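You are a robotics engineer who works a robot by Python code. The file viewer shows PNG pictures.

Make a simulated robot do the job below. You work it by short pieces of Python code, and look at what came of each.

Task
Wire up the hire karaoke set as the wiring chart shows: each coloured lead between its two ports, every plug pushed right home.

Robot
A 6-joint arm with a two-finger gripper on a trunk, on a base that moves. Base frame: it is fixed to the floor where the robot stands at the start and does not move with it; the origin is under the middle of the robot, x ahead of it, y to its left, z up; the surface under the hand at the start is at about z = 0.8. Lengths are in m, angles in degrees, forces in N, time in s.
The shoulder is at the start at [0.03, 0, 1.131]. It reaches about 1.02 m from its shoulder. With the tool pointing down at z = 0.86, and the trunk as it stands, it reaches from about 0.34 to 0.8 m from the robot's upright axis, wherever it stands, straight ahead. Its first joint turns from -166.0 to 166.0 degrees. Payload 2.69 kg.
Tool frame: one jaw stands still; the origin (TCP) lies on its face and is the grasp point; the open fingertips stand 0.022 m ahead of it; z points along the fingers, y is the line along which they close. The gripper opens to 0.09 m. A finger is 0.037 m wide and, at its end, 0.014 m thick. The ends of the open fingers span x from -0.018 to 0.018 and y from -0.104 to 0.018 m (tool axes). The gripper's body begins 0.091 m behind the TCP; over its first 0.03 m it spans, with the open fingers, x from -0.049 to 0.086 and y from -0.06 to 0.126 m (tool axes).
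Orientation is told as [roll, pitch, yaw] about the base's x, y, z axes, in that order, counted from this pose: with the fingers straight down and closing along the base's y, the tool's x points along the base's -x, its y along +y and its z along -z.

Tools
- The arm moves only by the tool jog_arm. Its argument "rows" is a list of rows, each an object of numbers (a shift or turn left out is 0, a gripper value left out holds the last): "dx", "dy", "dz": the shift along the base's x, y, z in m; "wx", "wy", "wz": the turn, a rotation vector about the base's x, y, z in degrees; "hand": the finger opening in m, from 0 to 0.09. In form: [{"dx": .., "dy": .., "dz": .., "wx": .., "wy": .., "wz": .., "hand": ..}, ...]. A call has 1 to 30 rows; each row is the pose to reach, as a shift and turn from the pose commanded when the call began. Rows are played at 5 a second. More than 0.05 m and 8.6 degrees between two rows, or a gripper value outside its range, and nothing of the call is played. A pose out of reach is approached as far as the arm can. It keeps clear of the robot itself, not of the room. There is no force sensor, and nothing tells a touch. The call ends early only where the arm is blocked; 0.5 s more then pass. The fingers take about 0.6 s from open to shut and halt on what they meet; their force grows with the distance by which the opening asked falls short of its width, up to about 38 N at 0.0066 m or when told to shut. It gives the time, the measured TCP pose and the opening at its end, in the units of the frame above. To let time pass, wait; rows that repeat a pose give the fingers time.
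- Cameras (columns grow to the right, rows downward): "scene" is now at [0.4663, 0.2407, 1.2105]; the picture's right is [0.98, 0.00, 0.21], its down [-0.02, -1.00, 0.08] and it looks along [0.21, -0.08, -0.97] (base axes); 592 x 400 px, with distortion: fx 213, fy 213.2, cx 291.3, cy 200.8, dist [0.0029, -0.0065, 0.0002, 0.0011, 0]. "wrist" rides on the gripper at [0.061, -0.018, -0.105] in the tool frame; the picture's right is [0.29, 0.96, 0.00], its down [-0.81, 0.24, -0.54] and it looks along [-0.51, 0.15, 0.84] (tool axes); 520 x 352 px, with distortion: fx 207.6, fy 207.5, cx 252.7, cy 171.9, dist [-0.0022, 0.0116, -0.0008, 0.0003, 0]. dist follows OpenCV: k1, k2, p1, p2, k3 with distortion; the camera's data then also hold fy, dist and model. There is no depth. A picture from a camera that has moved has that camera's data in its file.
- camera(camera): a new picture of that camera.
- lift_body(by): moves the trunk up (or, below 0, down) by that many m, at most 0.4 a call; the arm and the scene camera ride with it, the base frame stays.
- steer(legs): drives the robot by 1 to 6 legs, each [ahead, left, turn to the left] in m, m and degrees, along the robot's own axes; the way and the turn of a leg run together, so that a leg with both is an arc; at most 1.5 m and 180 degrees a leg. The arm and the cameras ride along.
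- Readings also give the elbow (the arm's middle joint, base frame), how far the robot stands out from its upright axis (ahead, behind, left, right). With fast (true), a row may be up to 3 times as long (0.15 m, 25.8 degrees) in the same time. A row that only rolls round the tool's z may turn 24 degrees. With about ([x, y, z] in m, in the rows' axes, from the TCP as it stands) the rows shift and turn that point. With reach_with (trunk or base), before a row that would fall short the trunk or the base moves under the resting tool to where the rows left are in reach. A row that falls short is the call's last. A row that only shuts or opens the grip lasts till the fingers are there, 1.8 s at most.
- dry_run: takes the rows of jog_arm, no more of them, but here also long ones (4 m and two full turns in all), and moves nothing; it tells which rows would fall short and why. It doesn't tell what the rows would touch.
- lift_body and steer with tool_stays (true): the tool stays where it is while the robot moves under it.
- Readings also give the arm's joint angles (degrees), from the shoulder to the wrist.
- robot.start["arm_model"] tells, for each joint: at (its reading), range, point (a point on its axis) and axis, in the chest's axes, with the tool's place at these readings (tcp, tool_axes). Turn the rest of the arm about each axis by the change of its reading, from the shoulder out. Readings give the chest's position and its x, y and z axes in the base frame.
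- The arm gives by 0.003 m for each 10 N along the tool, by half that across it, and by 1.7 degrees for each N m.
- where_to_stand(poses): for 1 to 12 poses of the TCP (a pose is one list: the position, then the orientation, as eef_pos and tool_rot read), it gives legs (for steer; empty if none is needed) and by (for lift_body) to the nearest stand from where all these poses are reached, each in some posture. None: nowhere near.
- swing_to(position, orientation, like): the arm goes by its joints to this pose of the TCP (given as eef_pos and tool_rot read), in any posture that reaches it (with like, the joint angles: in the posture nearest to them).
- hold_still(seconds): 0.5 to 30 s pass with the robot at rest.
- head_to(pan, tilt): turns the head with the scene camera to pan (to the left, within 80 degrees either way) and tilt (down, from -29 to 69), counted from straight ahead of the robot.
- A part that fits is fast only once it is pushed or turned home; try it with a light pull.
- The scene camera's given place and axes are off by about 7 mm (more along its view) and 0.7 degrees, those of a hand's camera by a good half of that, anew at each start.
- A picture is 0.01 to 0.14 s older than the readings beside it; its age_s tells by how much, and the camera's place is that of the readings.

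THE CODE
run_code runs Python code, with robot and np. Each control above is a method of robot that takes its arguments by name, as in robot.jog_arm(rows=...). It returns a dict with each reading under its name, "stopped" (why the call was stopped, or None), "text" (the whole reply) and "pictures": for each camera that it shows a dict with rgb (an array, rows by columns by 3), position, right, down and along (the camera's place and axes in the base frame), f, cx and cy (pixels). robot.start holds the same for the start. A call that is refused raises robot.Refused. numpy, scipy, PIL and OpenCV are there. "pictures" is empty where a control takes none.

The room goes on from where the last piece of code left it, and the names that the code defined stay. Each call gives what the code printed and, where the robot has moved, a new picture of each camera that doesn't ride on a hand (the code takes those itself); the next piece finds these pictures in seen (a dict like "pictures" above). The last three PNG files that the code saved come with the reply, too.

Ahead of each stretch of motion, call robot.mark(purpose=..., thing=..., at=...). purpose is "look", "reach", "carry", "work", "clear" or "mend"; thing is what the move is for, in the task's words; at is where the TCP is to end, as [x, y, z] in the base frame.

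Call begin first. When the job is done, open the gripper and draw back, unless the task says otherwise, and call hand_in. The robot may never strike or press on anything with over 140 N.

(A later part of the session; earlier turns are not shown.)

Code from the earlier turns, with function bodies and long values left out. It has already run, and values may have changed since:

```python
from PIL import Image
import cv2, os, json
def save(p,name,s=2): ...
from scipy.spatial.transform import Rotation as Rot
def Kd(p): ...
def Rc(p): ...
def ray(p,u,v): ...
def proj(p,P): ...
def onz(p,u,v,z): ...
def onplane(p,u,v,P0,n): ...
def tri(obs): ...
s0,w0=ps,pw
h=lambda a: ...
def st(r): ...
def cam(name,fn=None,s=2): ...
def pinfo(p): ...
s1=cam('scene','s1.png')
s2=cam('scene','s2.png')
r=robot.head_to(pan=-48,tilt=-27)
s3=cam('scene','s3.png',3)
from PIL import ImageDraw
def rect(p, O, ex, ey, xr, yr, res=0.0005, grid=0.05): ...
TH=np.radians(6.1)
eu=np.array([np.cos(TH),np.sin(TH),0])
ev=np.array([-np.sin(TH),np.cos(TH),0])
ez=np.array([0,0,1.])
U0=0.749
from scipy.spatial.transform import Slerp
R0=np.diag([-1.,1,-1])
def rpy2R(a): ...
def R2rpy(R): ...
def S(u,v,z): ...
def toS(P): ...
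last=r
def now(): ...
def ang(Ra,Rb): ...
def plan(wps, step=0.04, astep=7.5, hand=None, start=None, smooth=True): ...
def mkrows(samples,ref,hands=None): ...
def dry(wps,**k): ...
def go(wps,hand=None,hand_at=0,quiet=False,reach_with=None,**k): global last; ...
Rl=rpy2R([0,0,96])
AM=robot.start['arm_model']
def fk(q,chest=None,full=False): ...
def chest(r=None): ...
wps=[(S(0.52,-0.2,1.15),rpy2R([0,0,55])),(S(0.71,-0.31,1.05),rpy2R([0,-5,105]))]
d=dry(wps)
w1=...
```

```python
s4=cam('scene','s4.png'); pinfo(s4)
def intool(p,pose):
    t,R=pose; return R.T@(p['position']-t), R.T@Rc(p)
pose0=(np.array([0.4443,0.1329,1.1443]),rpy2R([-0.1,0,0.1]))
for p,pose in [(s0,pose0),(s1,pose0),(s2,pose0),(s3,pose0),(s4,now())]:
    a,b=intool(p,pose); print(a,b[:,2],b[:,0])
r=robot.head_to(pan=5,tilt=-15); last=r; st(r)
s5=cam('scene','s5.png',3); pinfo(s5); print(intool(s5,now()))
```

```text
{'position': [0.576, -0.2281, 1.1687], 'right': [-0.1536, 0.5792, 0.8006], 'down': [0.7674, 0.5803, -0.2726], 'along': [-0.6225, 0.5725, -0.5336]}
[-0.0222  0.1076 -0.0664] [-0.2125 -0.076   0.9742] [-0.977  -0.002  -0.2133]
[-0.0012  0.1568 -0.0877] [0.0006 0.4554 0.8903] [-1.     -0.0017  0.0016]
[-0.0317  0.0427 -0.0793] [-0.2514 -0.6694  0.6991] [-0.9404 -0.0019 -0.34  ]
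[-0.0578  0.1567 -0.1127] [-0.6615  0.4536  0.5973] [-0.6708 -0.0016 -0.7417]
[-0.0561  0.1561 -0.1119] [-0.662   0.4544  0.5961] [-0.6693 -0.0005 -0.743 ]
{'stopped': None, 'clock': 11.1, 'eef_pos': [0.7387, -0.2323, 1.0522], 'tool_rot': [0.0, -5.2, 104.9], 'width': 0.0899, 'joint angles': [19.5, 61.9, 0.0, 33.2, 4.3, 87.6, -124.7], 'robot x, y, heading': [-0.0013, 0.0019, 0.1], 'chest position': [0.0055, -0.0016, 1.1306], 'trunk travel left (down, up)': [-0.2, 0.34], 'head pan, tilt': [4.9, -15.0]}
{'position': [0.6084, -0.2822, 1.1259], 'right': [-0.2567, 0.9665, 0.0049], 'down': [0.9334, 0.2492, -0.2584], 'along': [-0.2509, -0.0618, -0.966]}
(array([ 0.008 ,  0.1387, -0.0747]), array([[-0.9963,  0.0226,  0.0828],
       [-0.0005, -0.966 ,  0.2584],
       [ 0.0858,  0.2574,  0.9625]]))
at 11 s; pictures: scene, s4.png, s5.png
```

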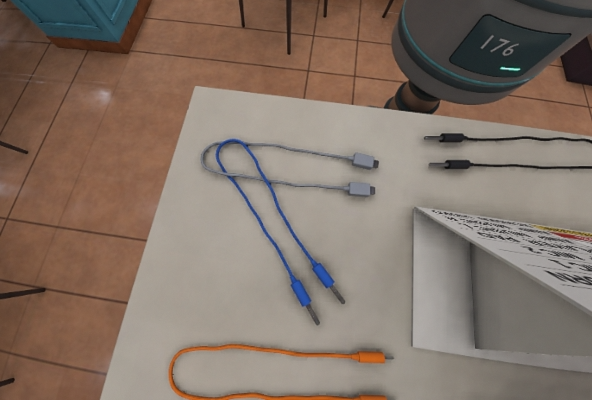

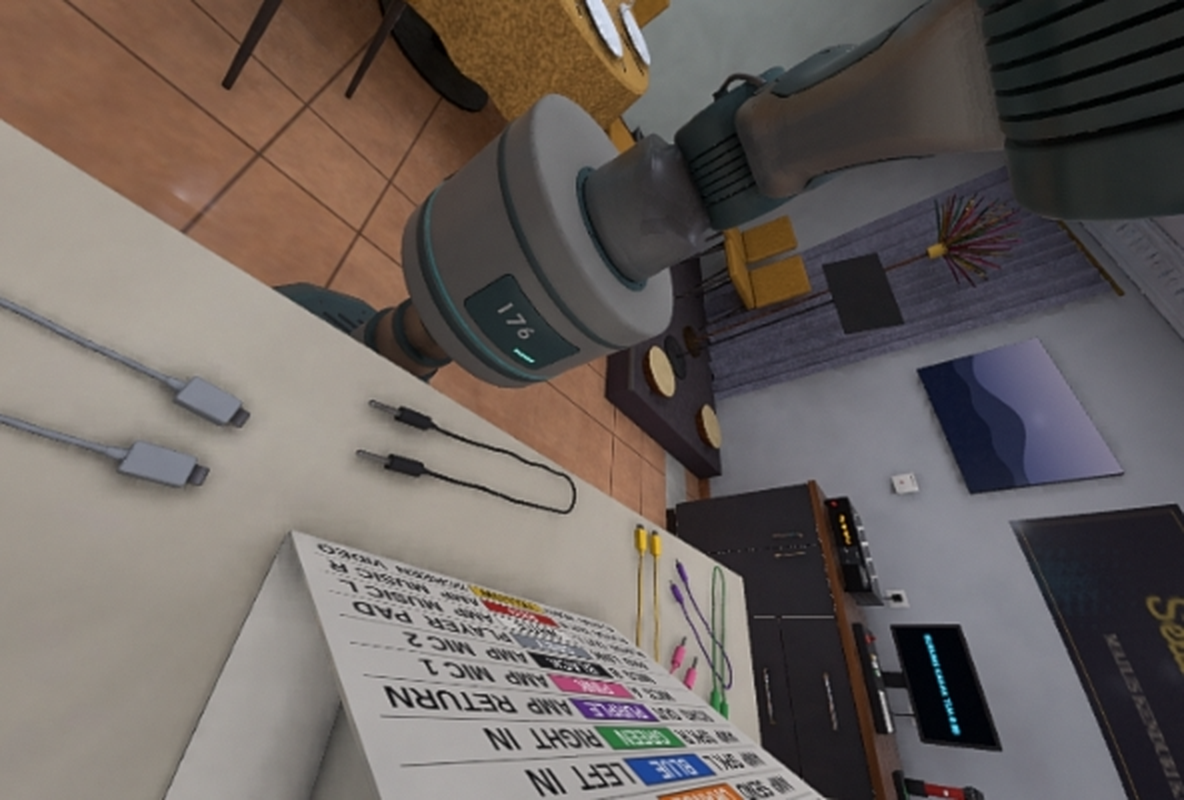

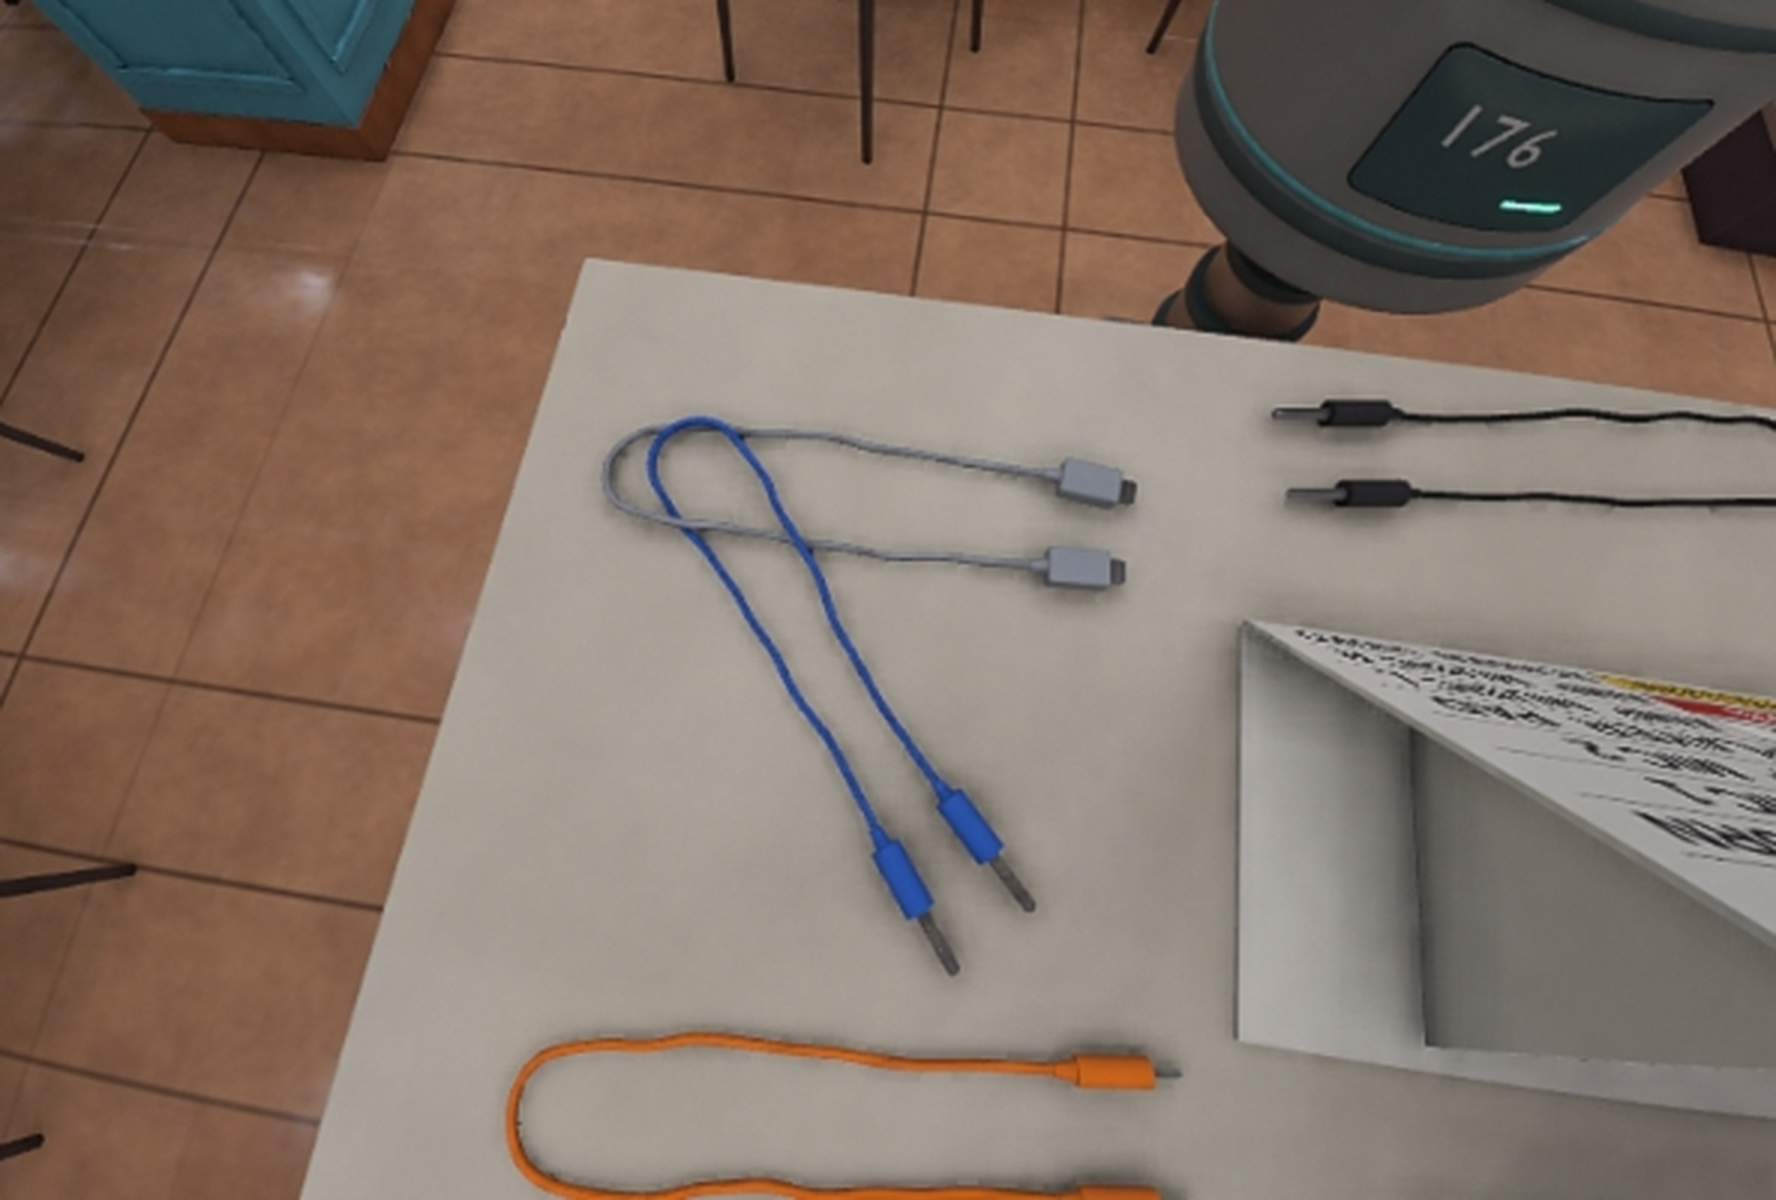

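```python
def px(p,u,v,s): return (p,(u+.5)/s-.5,(v+.5)/s-.5)
def T(*o):
    X,e=tri(o); return toS(X),e
print('BR',T(px(s5,1245,622,3),px(s4,291,532,2),px(s2,468,350,2),px(s0,520,725,2),px(w0,247,121,2),px(w1,980,556,3)))
print('BL',T(px(s0,465,298,2),px(w0,665,205,2),px(s1,587,603,2)))
print('TL',T(px(s0,835,160,2),px(w0,695,511,2),px(s1,990,537,2),px(s3,601,823,3)))
print('TR',T(px(s2,711,481,2),px(w0,140,440,2)))
print('base RR',T(px(s5,1236,1038,3),px(w1,748,457,3)))
print('gusset R',T(px(s5,1425,1045,3),px(w1,712,550,3)))
for n,a in [('base RL',(582,762)),('gusset L',(612,726)),('spk FR',(598,487)),('spk BR',(308,378))]:
    print(n,toS(onz(*px(w1,*a,3),0.802)))
print(intool(w0,(np.array([0.4442,0.1333,1.1445]),rpy2R([0,0,0.1]))),intool(w1,now()))
rect(w1,[0,0,0.805],ev,eu,(0.3,-0.6),(1.1,0.25),0.0009).save('a.png')
rect(s5,[0,0,0.805],ev,eu,(0.3,-0.6),(1.1,0.25),0.0009).save('b.png')
```

```text
BR (array([ 0.472 , -0.1659,  0.7992]), [0.0038, 0.002, 0.0061, 0.0051, 0.0021, 0.0035])
BL (array([0.4745, 0.2555, 0.8072]), [0.0008, 0.0044, 0.0036])
TL (array([0.6225, 0.2525, 1.0688]), [0.0012, 0.0026, 0.0022, 0.0005])
TR (array([ 0.5887, -0.086 ,  1.0993]), [0.0065, 0.0065])
base RR (array([ 0.6611, -0.1713,  0.8041]), [0.0021, 0.0021])
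gusset R (array([ 0.6515, -0.0886,  0.8057]), [0.0015, 0.0015])
base RL [0.6594 0.2369 0.802 ]
gusset L [0.6507 0.1616 0.802 ]
spk FR [ 0.7431 -0.1048  0.802 ]
spk BR [ 0.9271 -0.1039  0.802 ]
(array([ 0.0605, -0.0178, -0.1067]), array([[ 0.287 , -0.8091, -0.5128],
       [ 0.9579,  0.2424,  0.1537],
       [-0.    , -0.5353,  0.8447]])) (array([ 0.0615, -0.0194, -0.1049]), array([[ 0.2871, -0.8082, -0.5141],
       [ 0.9579,  0.2418,  0.1546],
       [-0.0007, -0.5369,  0.8437]]))
at 11 s; pictures: a.png, b.png
```

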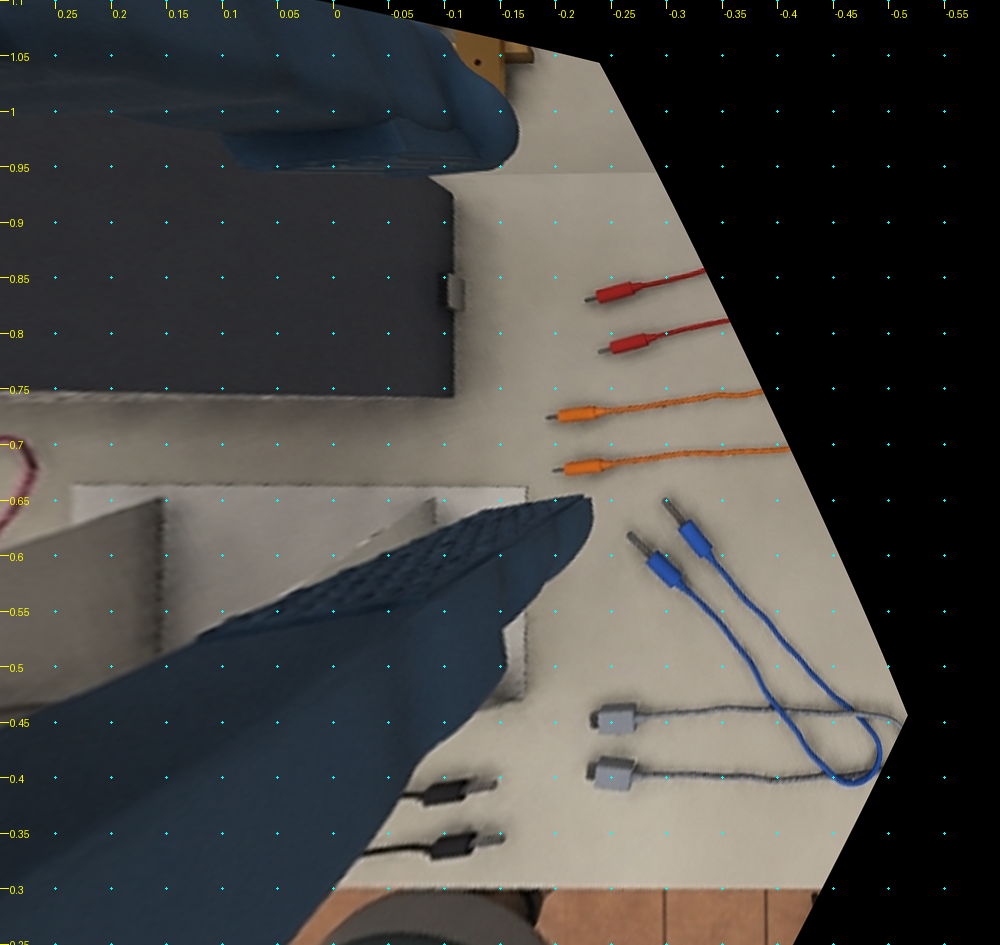

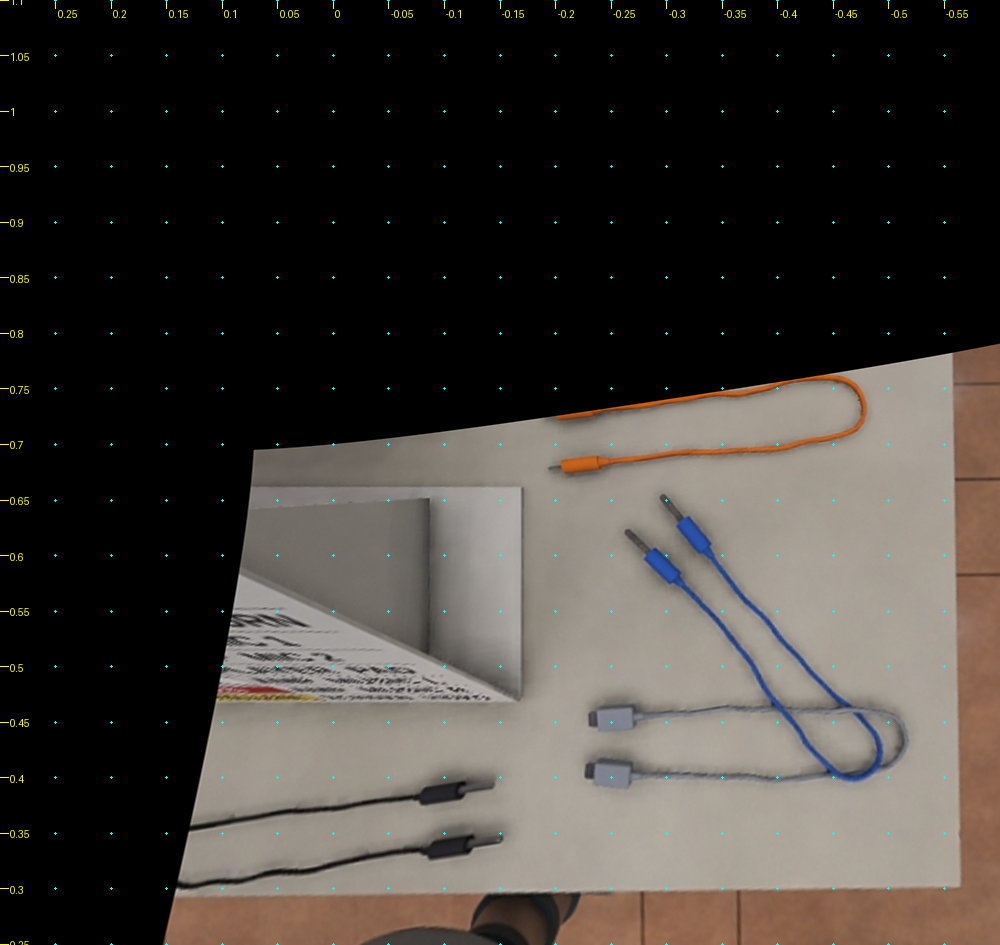

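```python
LOG=[]
def shot(tag,fs=None,fw=None,s=3):
    global last
    a=cam('scene',fs,s); b=cam('wrist',fw,s)
    e=dict(tag=tag,s=a,w=b,pose=now(),width=last['width'],head=last['head pan, tilt'],q=last['joint angles'],base=last['robot x, y, heading'],chest=chest())
    LOG.append(e); return e
def frame(y,z):
    y=np.array(y,float);z=np.array(z,float); z/=np.linalg.norm(z); y-=z*(y@z); y/=np.linalg.norm(y); return np.stack([np.cross(y,z),y,z],1)
c30,s30=np.cos(np.radians(30)),.5
Rch=frame(S(-c30,0,s30),S(-s30,0,-c30))
top=S(0.622,0.042,1.063)
pre=top-Rch[:,2]*0.05+Rch[:,1]*0.006
wps=[(S(0.68,-0.22,1.135),rpy2R([0,0,100])),(pre+S(0,-0.08,0.02),Rch),(pre,Rch)]
d=dry(wps)
if 'would fall short' not in d['text']:
    robot.mark(purpose='reach',thing='wiring chart',at=(top+Rch[:,2]*0.012).tolist())
    go(wps,hand=0.035); last=robot.head_to(pan=0,tilt=40); e=shot('chart pre','s.png','w.png')
```

```text
would fall short: row 8, 9, 10, 11, 12 (row 8: the arm would meet the robot's body; short by 0.018 m and 3.0 degrees; the last pose is in reach with the trunk moved by 0.1 m; with reach_with the robot looks for a place from which the rows are in reach)
at 11 s; pictures: scene
```

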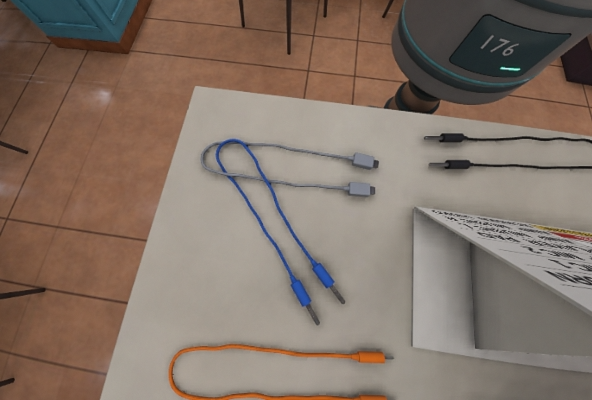

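```python
robot.mark(purpose='reach',thing='wiring chart',at=(top+Rch[:,2]*0.012).tolist())
last=robot.lift_body(by=0.14); st(last)
wps=[(pre+S(0.01,-0.10,0.04),Rch),(pre,Rch)]
d=dry(wps)
if 'would fall short' not in d['text']:
    go(wps,hand=0.035); last=robot.head_to(pan=0,tilt=40); e=shot('chart pre','s.png','w.png')
```

```text
{'stopped': None, 'clock': 13.4, 'eef_pos': [0.7406, -0.2334, 1.191], 'tool_rot': [0.1, -5.2, 104.9], 'width': 0.0899, 'joint angles': [19.5, 62.1, 0.0, 33.1, 4.3, 87.6, -124.7], 'robot x, y, heading': [-0.0013, 0.0019, 0.1], 'chest position': [0.0061, -0.0033, 1.2708], 'trunk travel left (down, up)': [-0.34, 0.2], 'head pan, tilt': [4.9, -15.0]}
every row is in reach
t 16.8 uvz [0.6434 0.0435 1.114 ] err mm [1.5593 1.4798 4.6987] aerr 0.22 w 0.0347 q [-9.8, 59.8, 0.0, 54.6, 1.7, 95.3, -86.7]
at 18 s; pictures: scene, s.png, w.png
```

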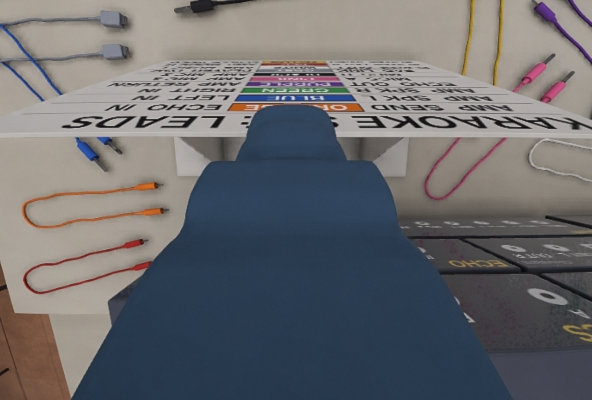

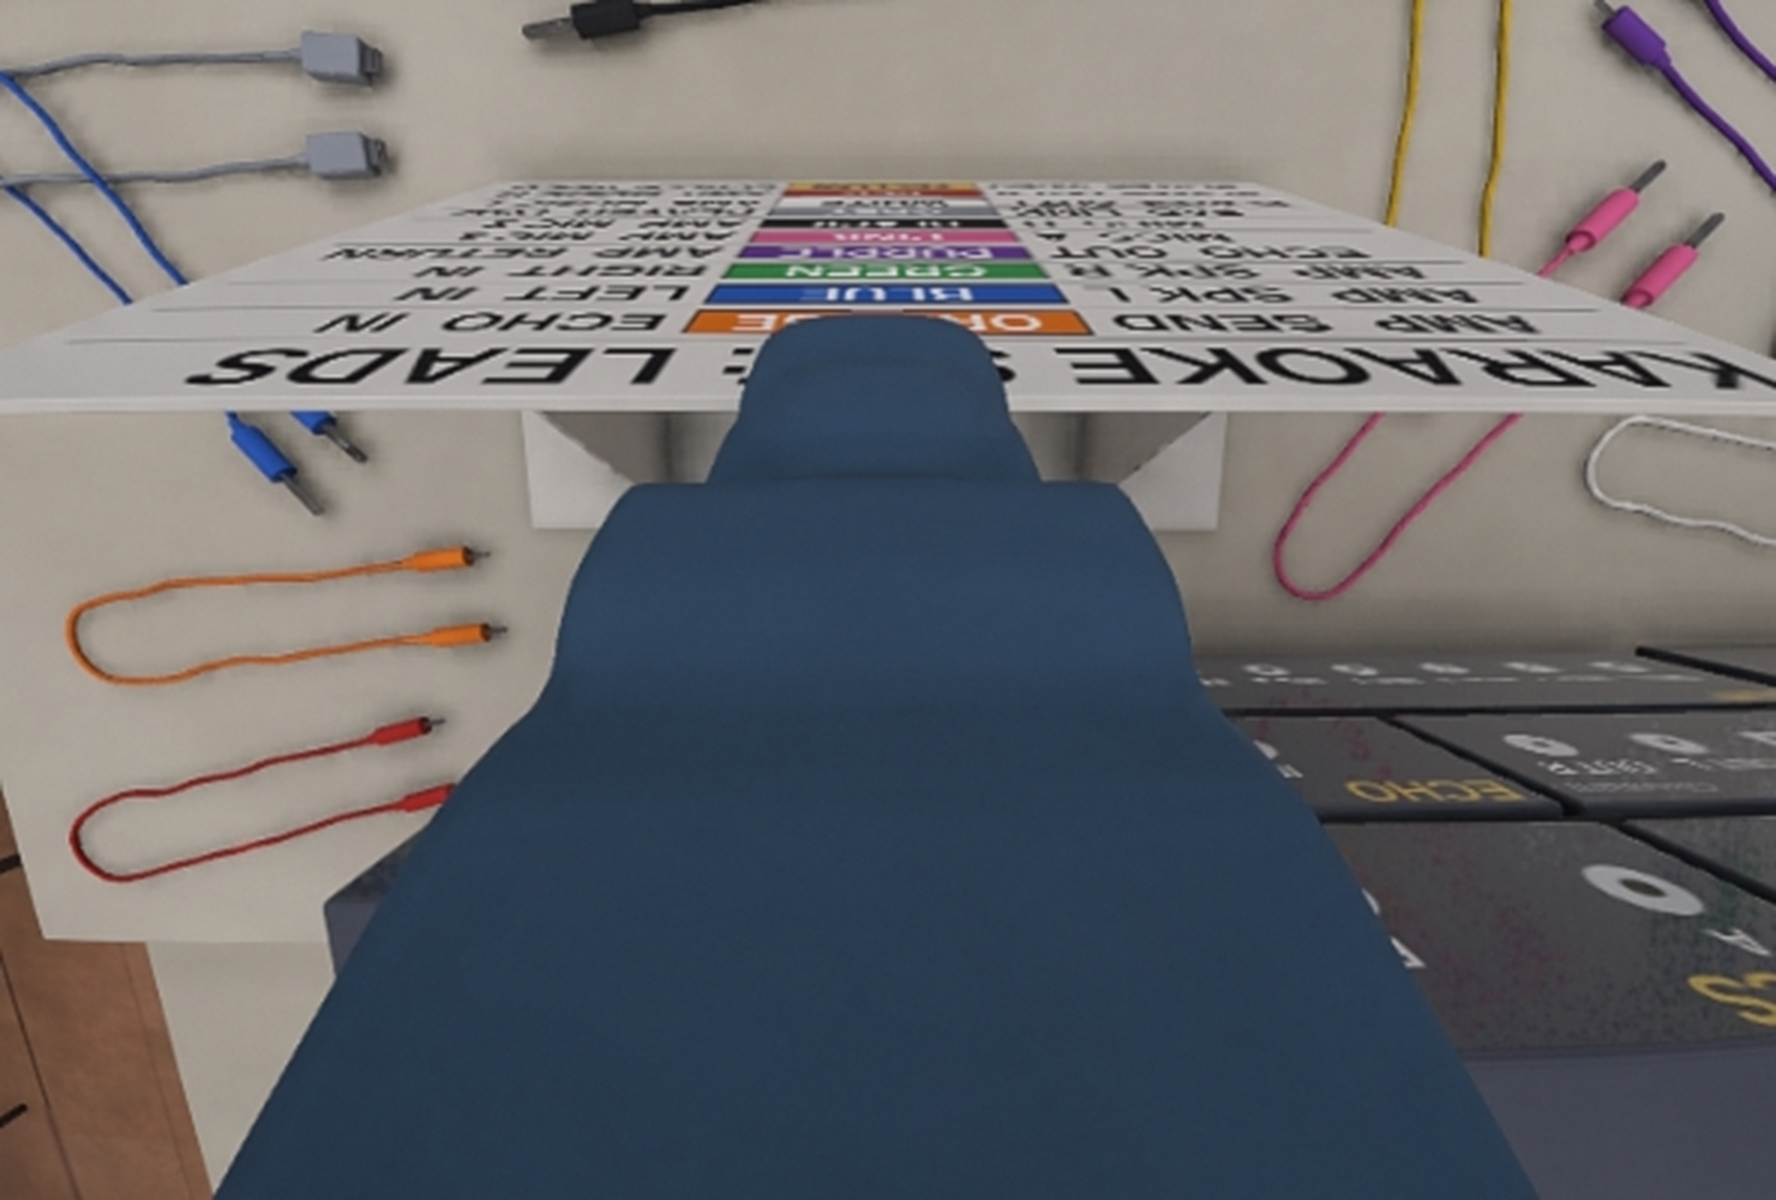

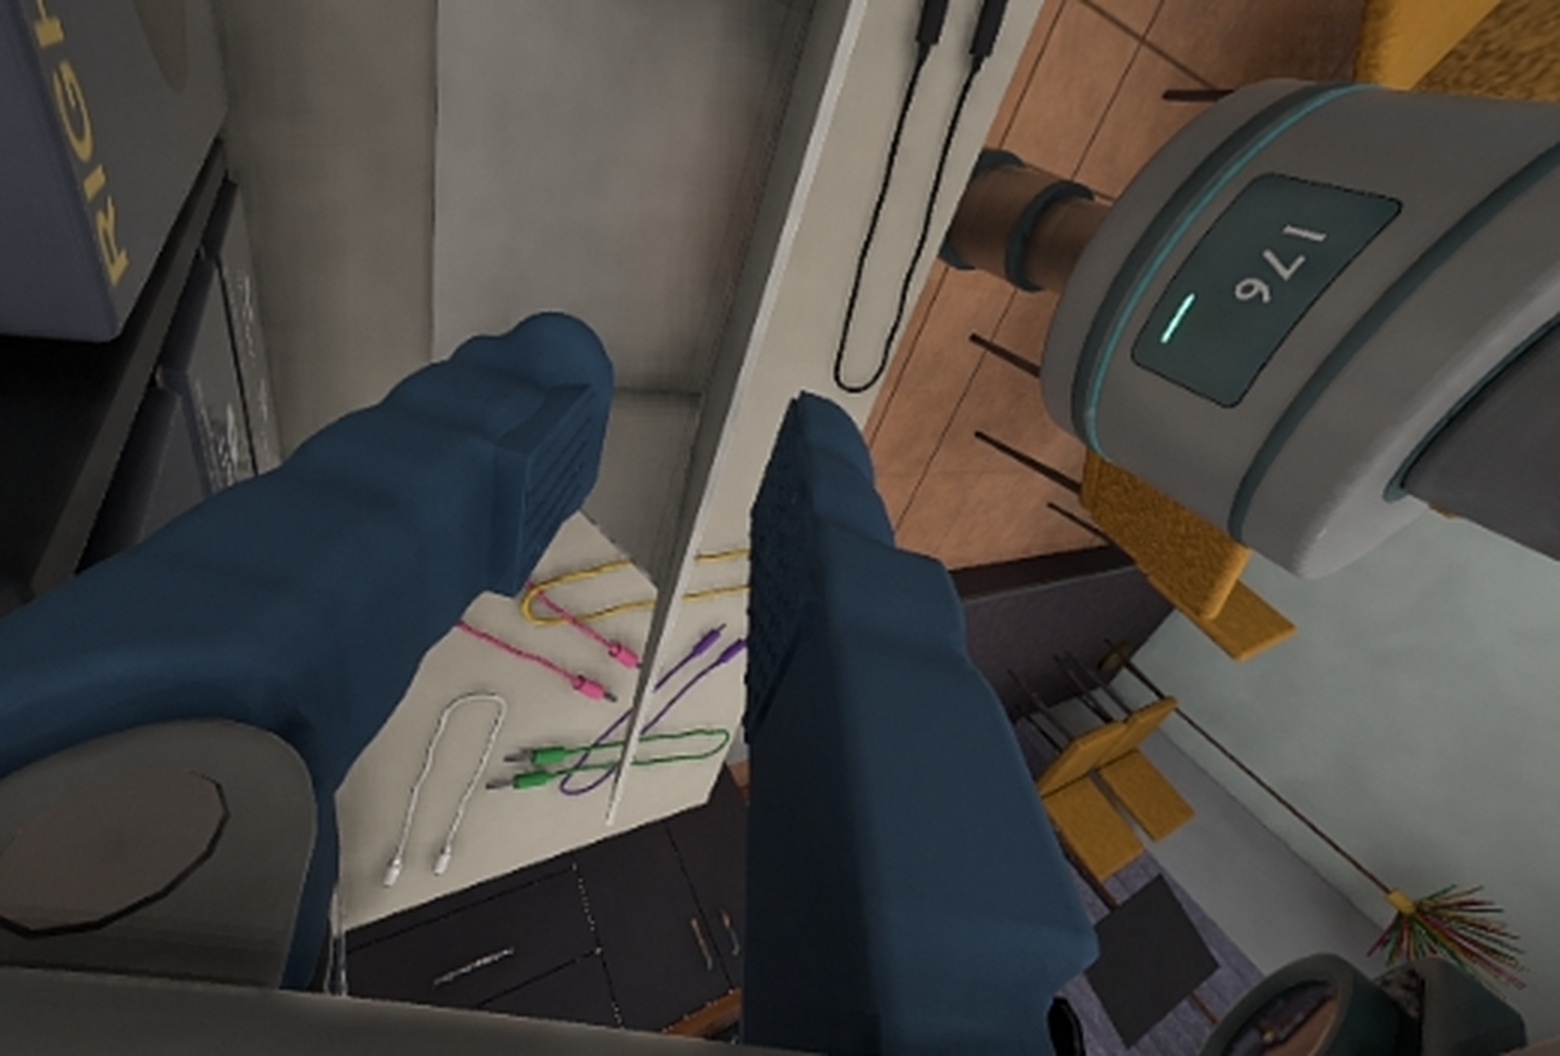

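```python
t,R=now()
def tl(P,pose=None):
    t,R=pose or now(); return (np.array(P)-t)@R
# edge line from both cameras: intersect wrist rays with the plane of the scene rays
o,a=ray(*px(e['s'],100,400,3)); _,b=ray(*px(e['s'],1700,404,3)); n=np.cross(a,b)
for uv in [(864,0),(745,340),(700,470),(611,822)]:
    X=onplane(*px(e['w'],*uv,3),o,n); print(tl(X),toS(X))
print(tl(top))
```

```text
[ 0.0861 -0.0043  0.0538] [ 0.6202 -0.0431  1.0652]
[ 0.0128 -0.0076  0.0619] [0.6191 0.0302 1.0564]
[-0.0314 -0.0095  0.0664] [0.6184 0.0744 1.0515]
[-0.2088 -0.0053  0.0561] [0.62   0.2518 1.0622]
[ 0.001  -0.0069  0.0547]
at 18 s; pictures: none, as the robot has not moved
```

```python
def grip(w,n=1):
    global last
    last=robot.jog_arm(rows=[{'hand':w}]*n); print('width',last['width'],last['stopped'],toS(now()[0]))
go([(t+R[:,2]*0.065-R[:,1]*0.004,R)],step=0.025,hand=0.025)
e1=shot('chart on',None,'w1.png',2)
grip(0.0)
e2=shot('chart closed','s.png','w.png',2)
```

```text
t 19.9 uvz [0.6129 0.0418 1.0508] err mm [-1.4761 -1.1847 -4.7074] aerr 0.17 w 0.0247 q [-9.9, 59.5, 0.0, 65.6, 1.7, 84.6, -86.9]
width 0.0027 None [0.6125 0.0432 1.0509]
at 21 s; pictures: scene, w1.png, s.png, w.png
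```

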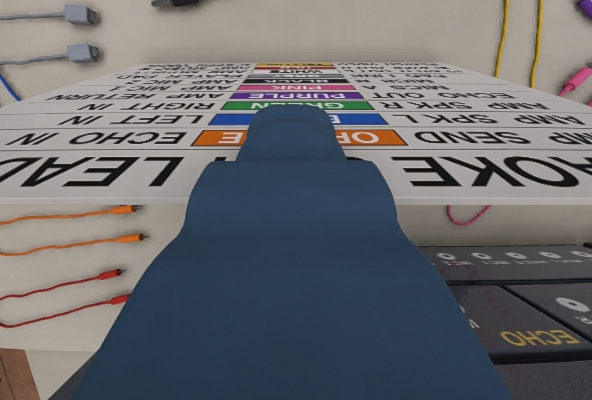

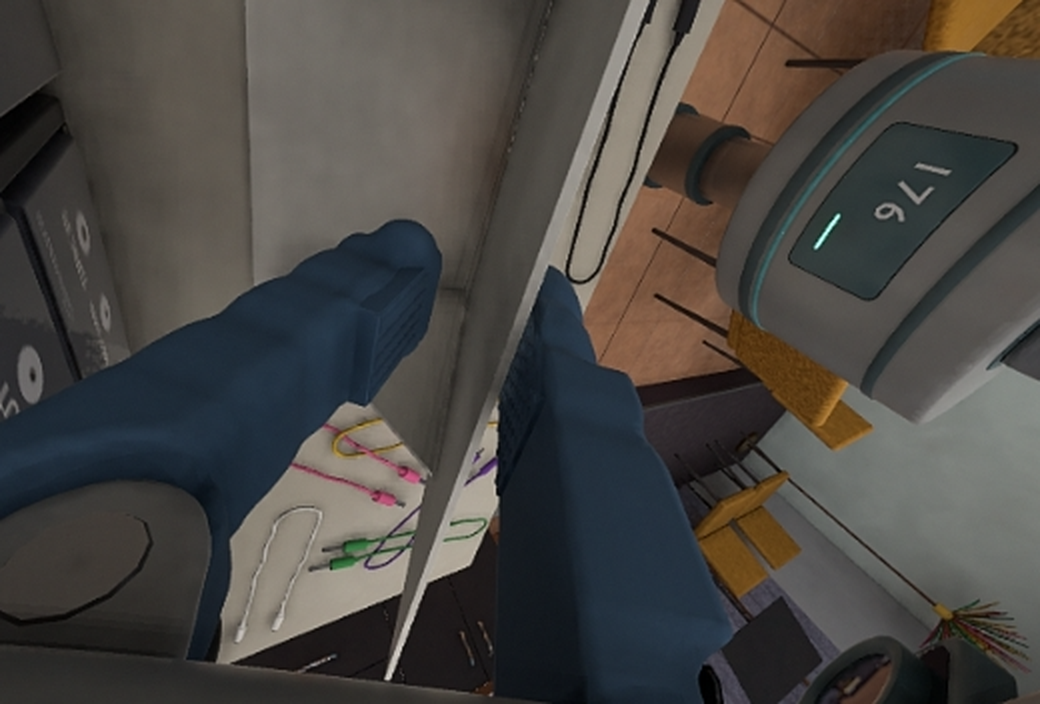

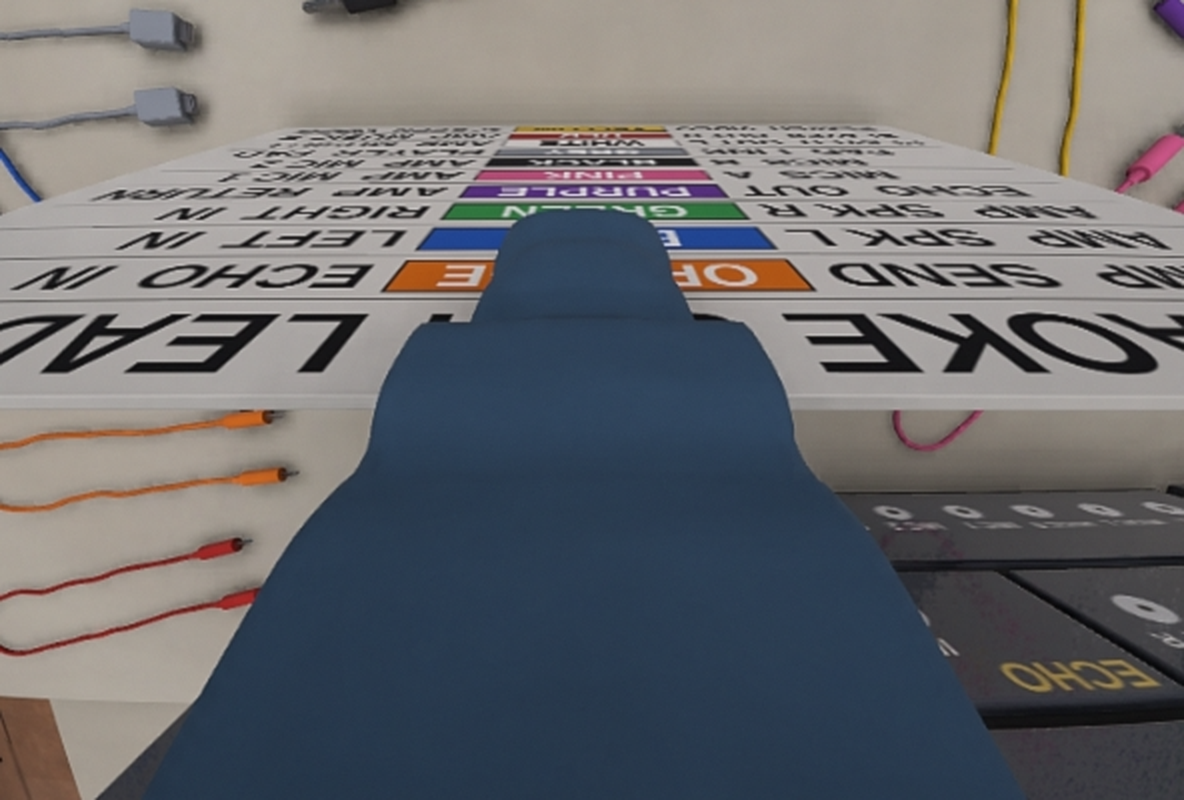

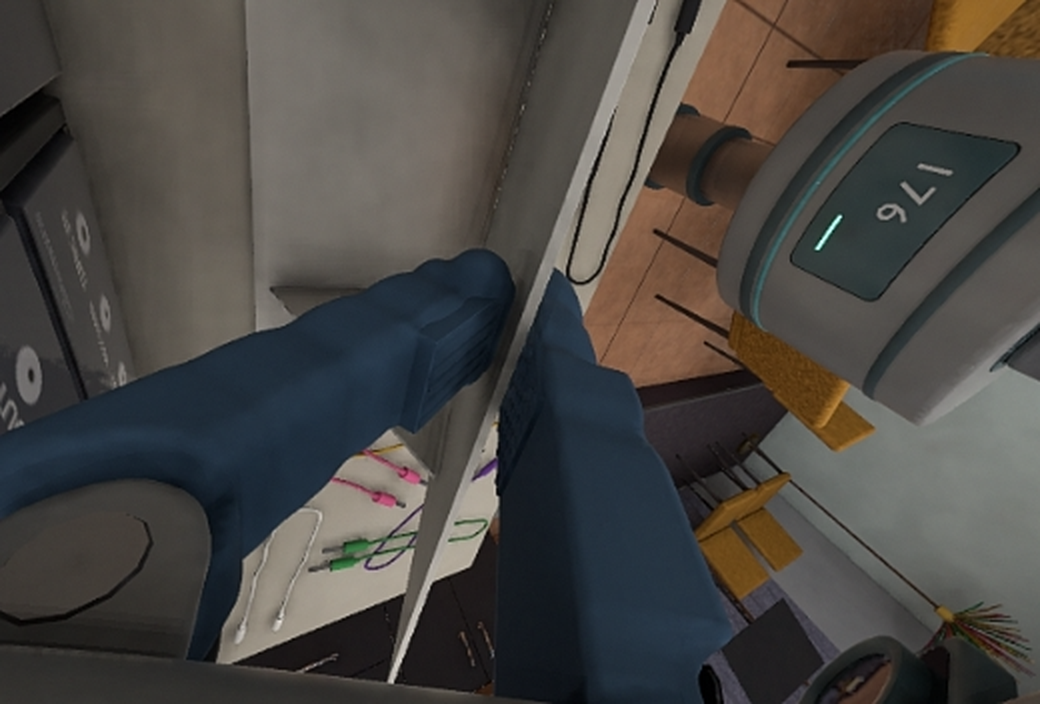

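```python
t,R=now()
robot.mark(purpose='carry',thing='wiring chart',at=(t+S(0,0,0.007)).tolist())
last=robot.jog_arm(rows=[{'dz':0.004},{'dz':0.007}]); st(last); print(toS(now()[0])-toS(t))
e3=shot('chart lift','s.png','w.png',2)
def blend(a,b,fn,s=2):
    A=cv2.cvtColor(a['rgb'],cv2.COLOR_RGB2GRAY);B=cv2.cvtColor(b['rgb'],cv2.COLOR_RGB2GRAY)
    save({'rgb':np.stack([A,B,B],-1)},fn,s)
blend(e2['w'],e3['w'],'d.png',3); blend(e2['s'],e3['s'],'d2.png',3)
```

```text
{'stopped': None, 'clock': 21.6, 'eef_pos': [0.6041, 0.1076, 1.0581], 'tool_rot': [30.0, 0.2, 96.2], 'width': 0.0027, 'joint angles': [-9.9, 58.6, 0.0, 66.1, 1.7, 84.9, -86.9], 'robot x, y, heading': [-0.0013, 0.0019, 0.1], 'chest position': [0.007, 0.002, 1.2709], 'trunk travel left (down, up)': [-0.34, 0.2], 'head pan, tilt': [0.0, 39.9]}
[-0.0003 -0.0004  0.0072]
at 22 s; pictures: scene, w.png, d.png, d2.png
```

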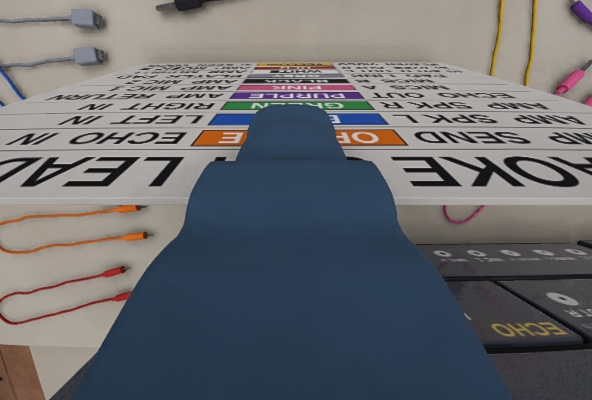

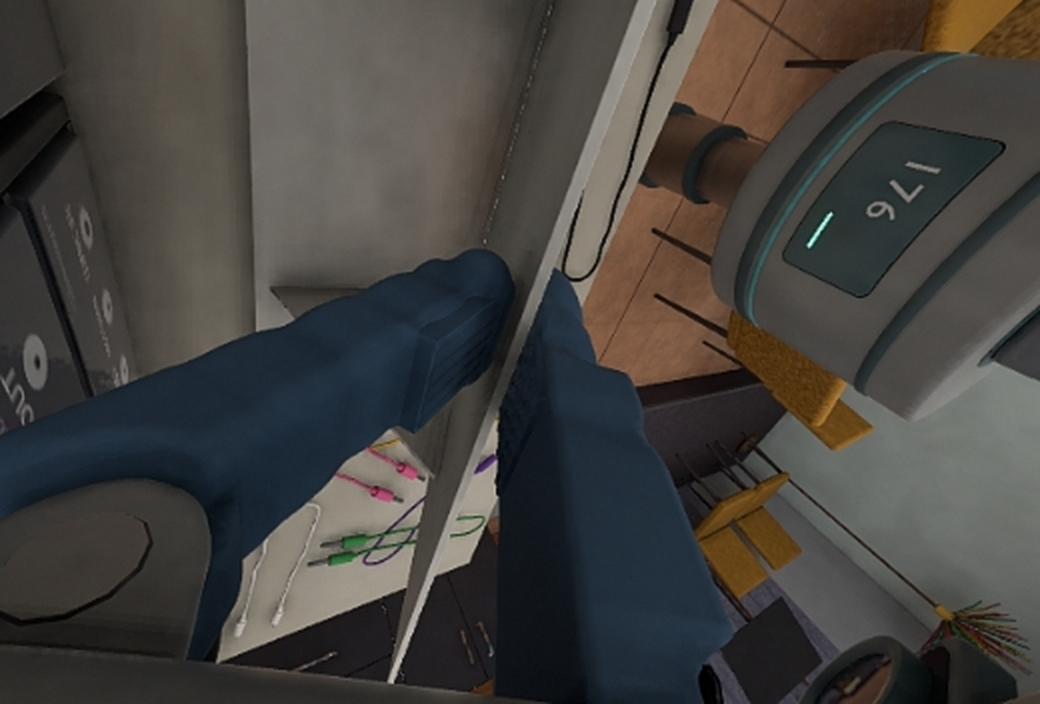

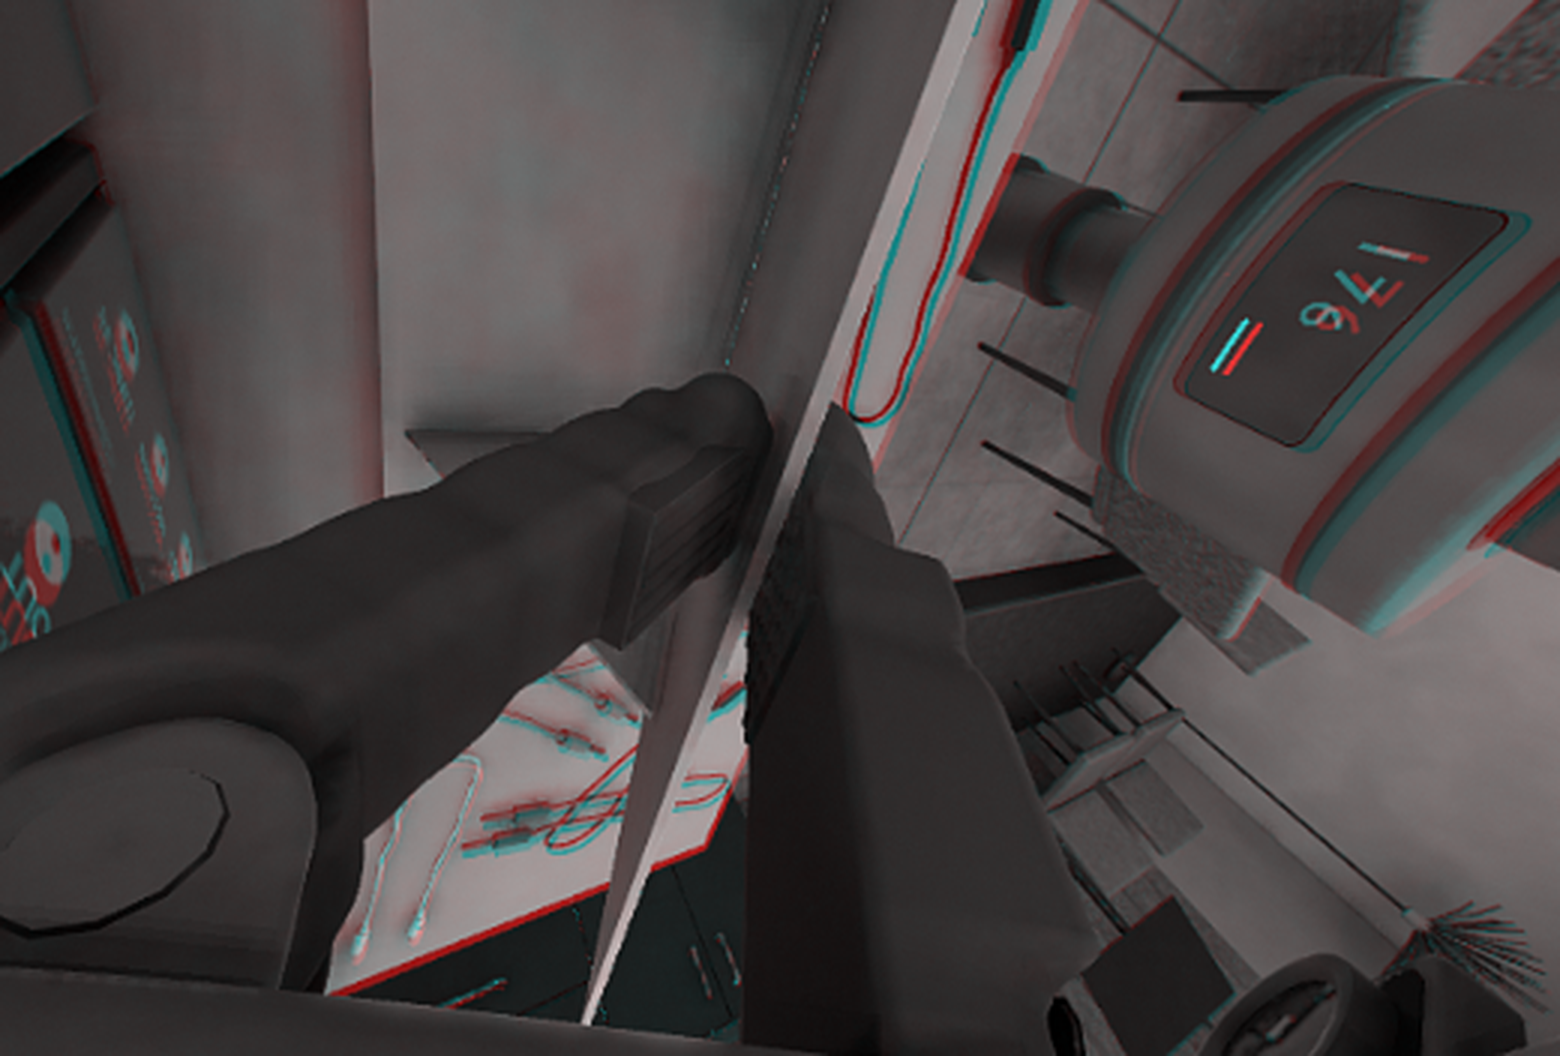

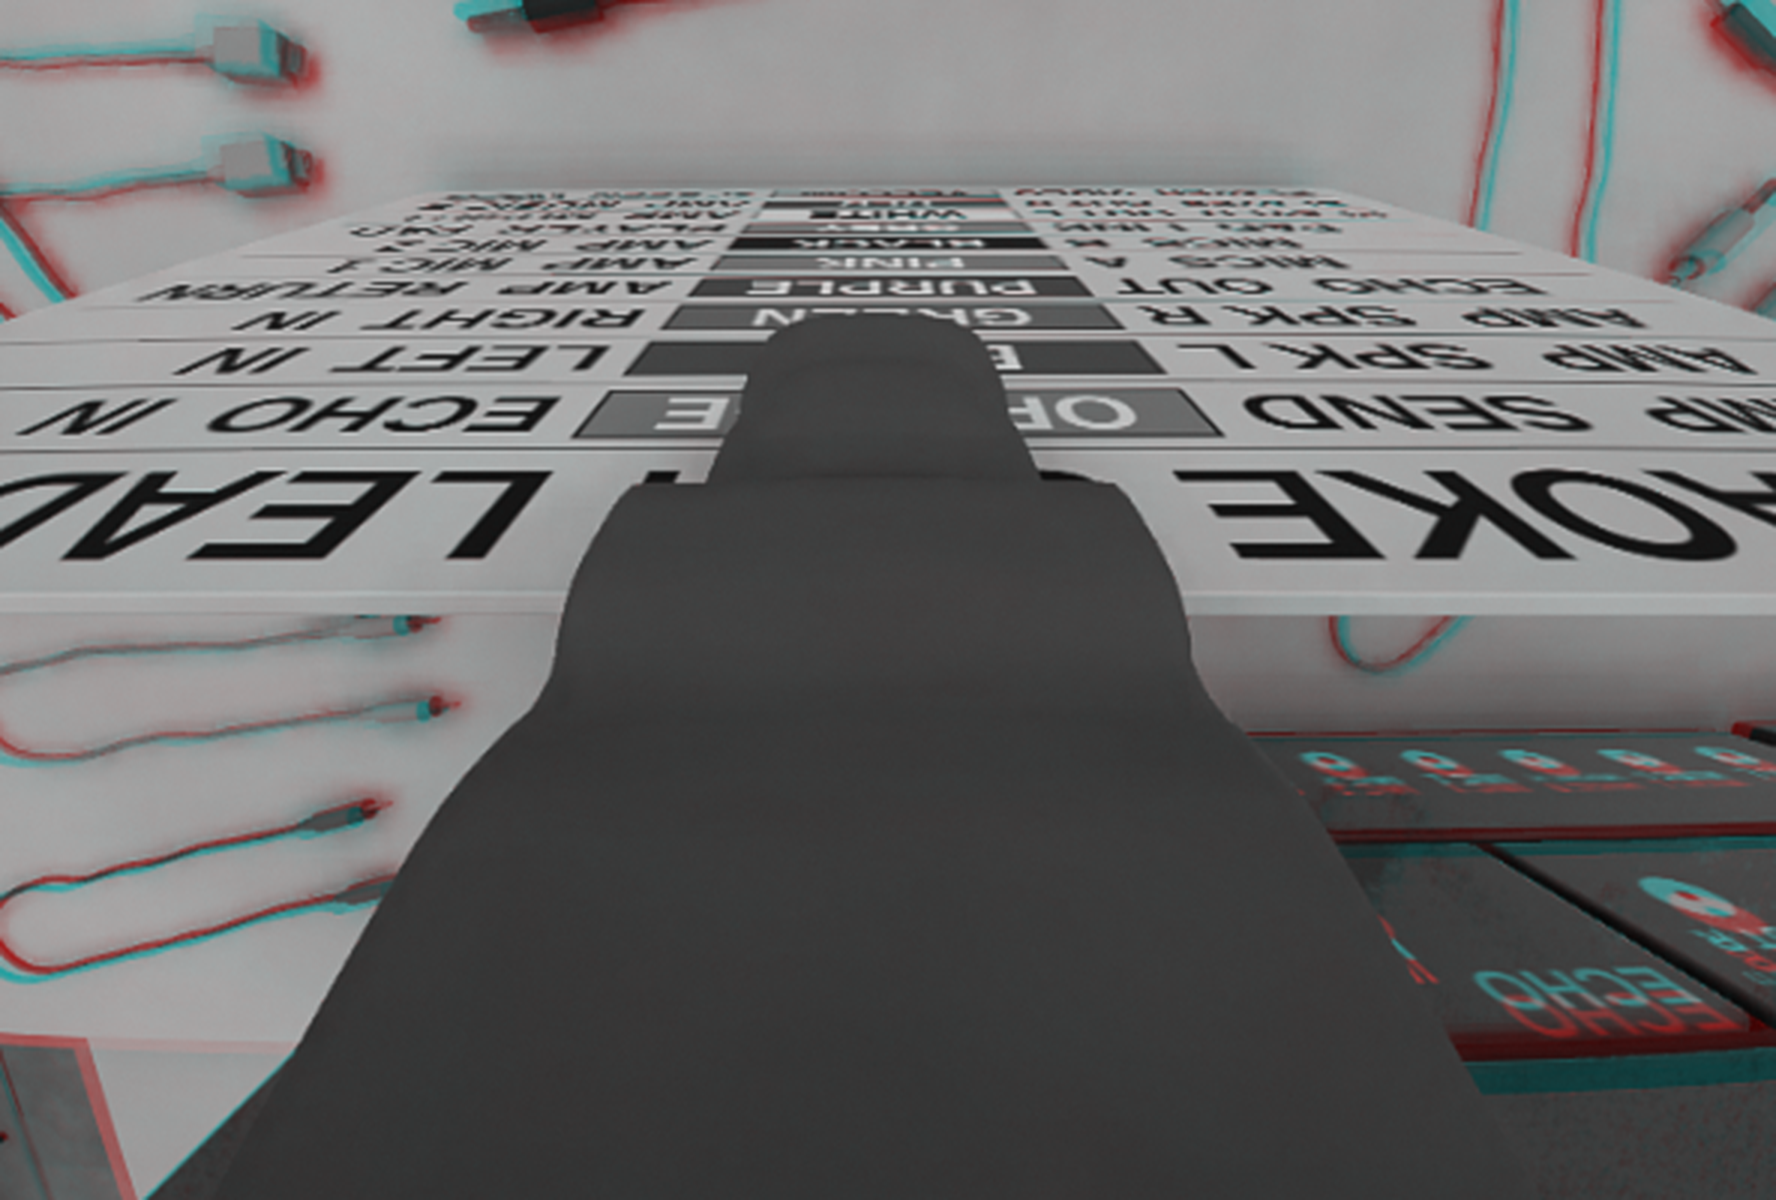

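```python
for z in (0.8,0.75,0.7):
    print(z,toS(onz(*px(s2,968,335,2),z)),toS(onz(*px(s2,772,408,2),z)),toS(onz(*px(e['s'],147,942,3),z)),toS(onz(*px(e['s'],215,1195,3),z)))
rect(s2,[0,0,0.8],ev,eu,(0.3,-0.8),(1.7,0.25),0.0015,0.1).save('a.png')
rect(e['s'],[0,0,0.8],ev,eu,(0.9,-0.8),(1.7,0.25),0.0015,0.1).save('b.png')
```

```text
0.8 [ 1.4181 -0.4551  0.8   ] [ 0.9554 -0.4631  0.8   ] [ 0.9538 -0.4752  0.8   ] [ 1.1764 -0.4709  0.8   ]
0.75 [ 1.5274 -0.5235  0.75  ] [ 1.0101 -0.5325  0.75  ] [ 0.9934 -0.5403  0.75  ] [ 1.244  -0.5355  0.75  ]
0.7 [ 1.6368 -0.5919  0.7   ] [ 1.0649 -0.6018  0.7   ] [ 1.0329 -0.6054  0.7   ] [ 1.3115 -0.6     0.7   ]
at 22 s; pictures: a.png, b.png
```

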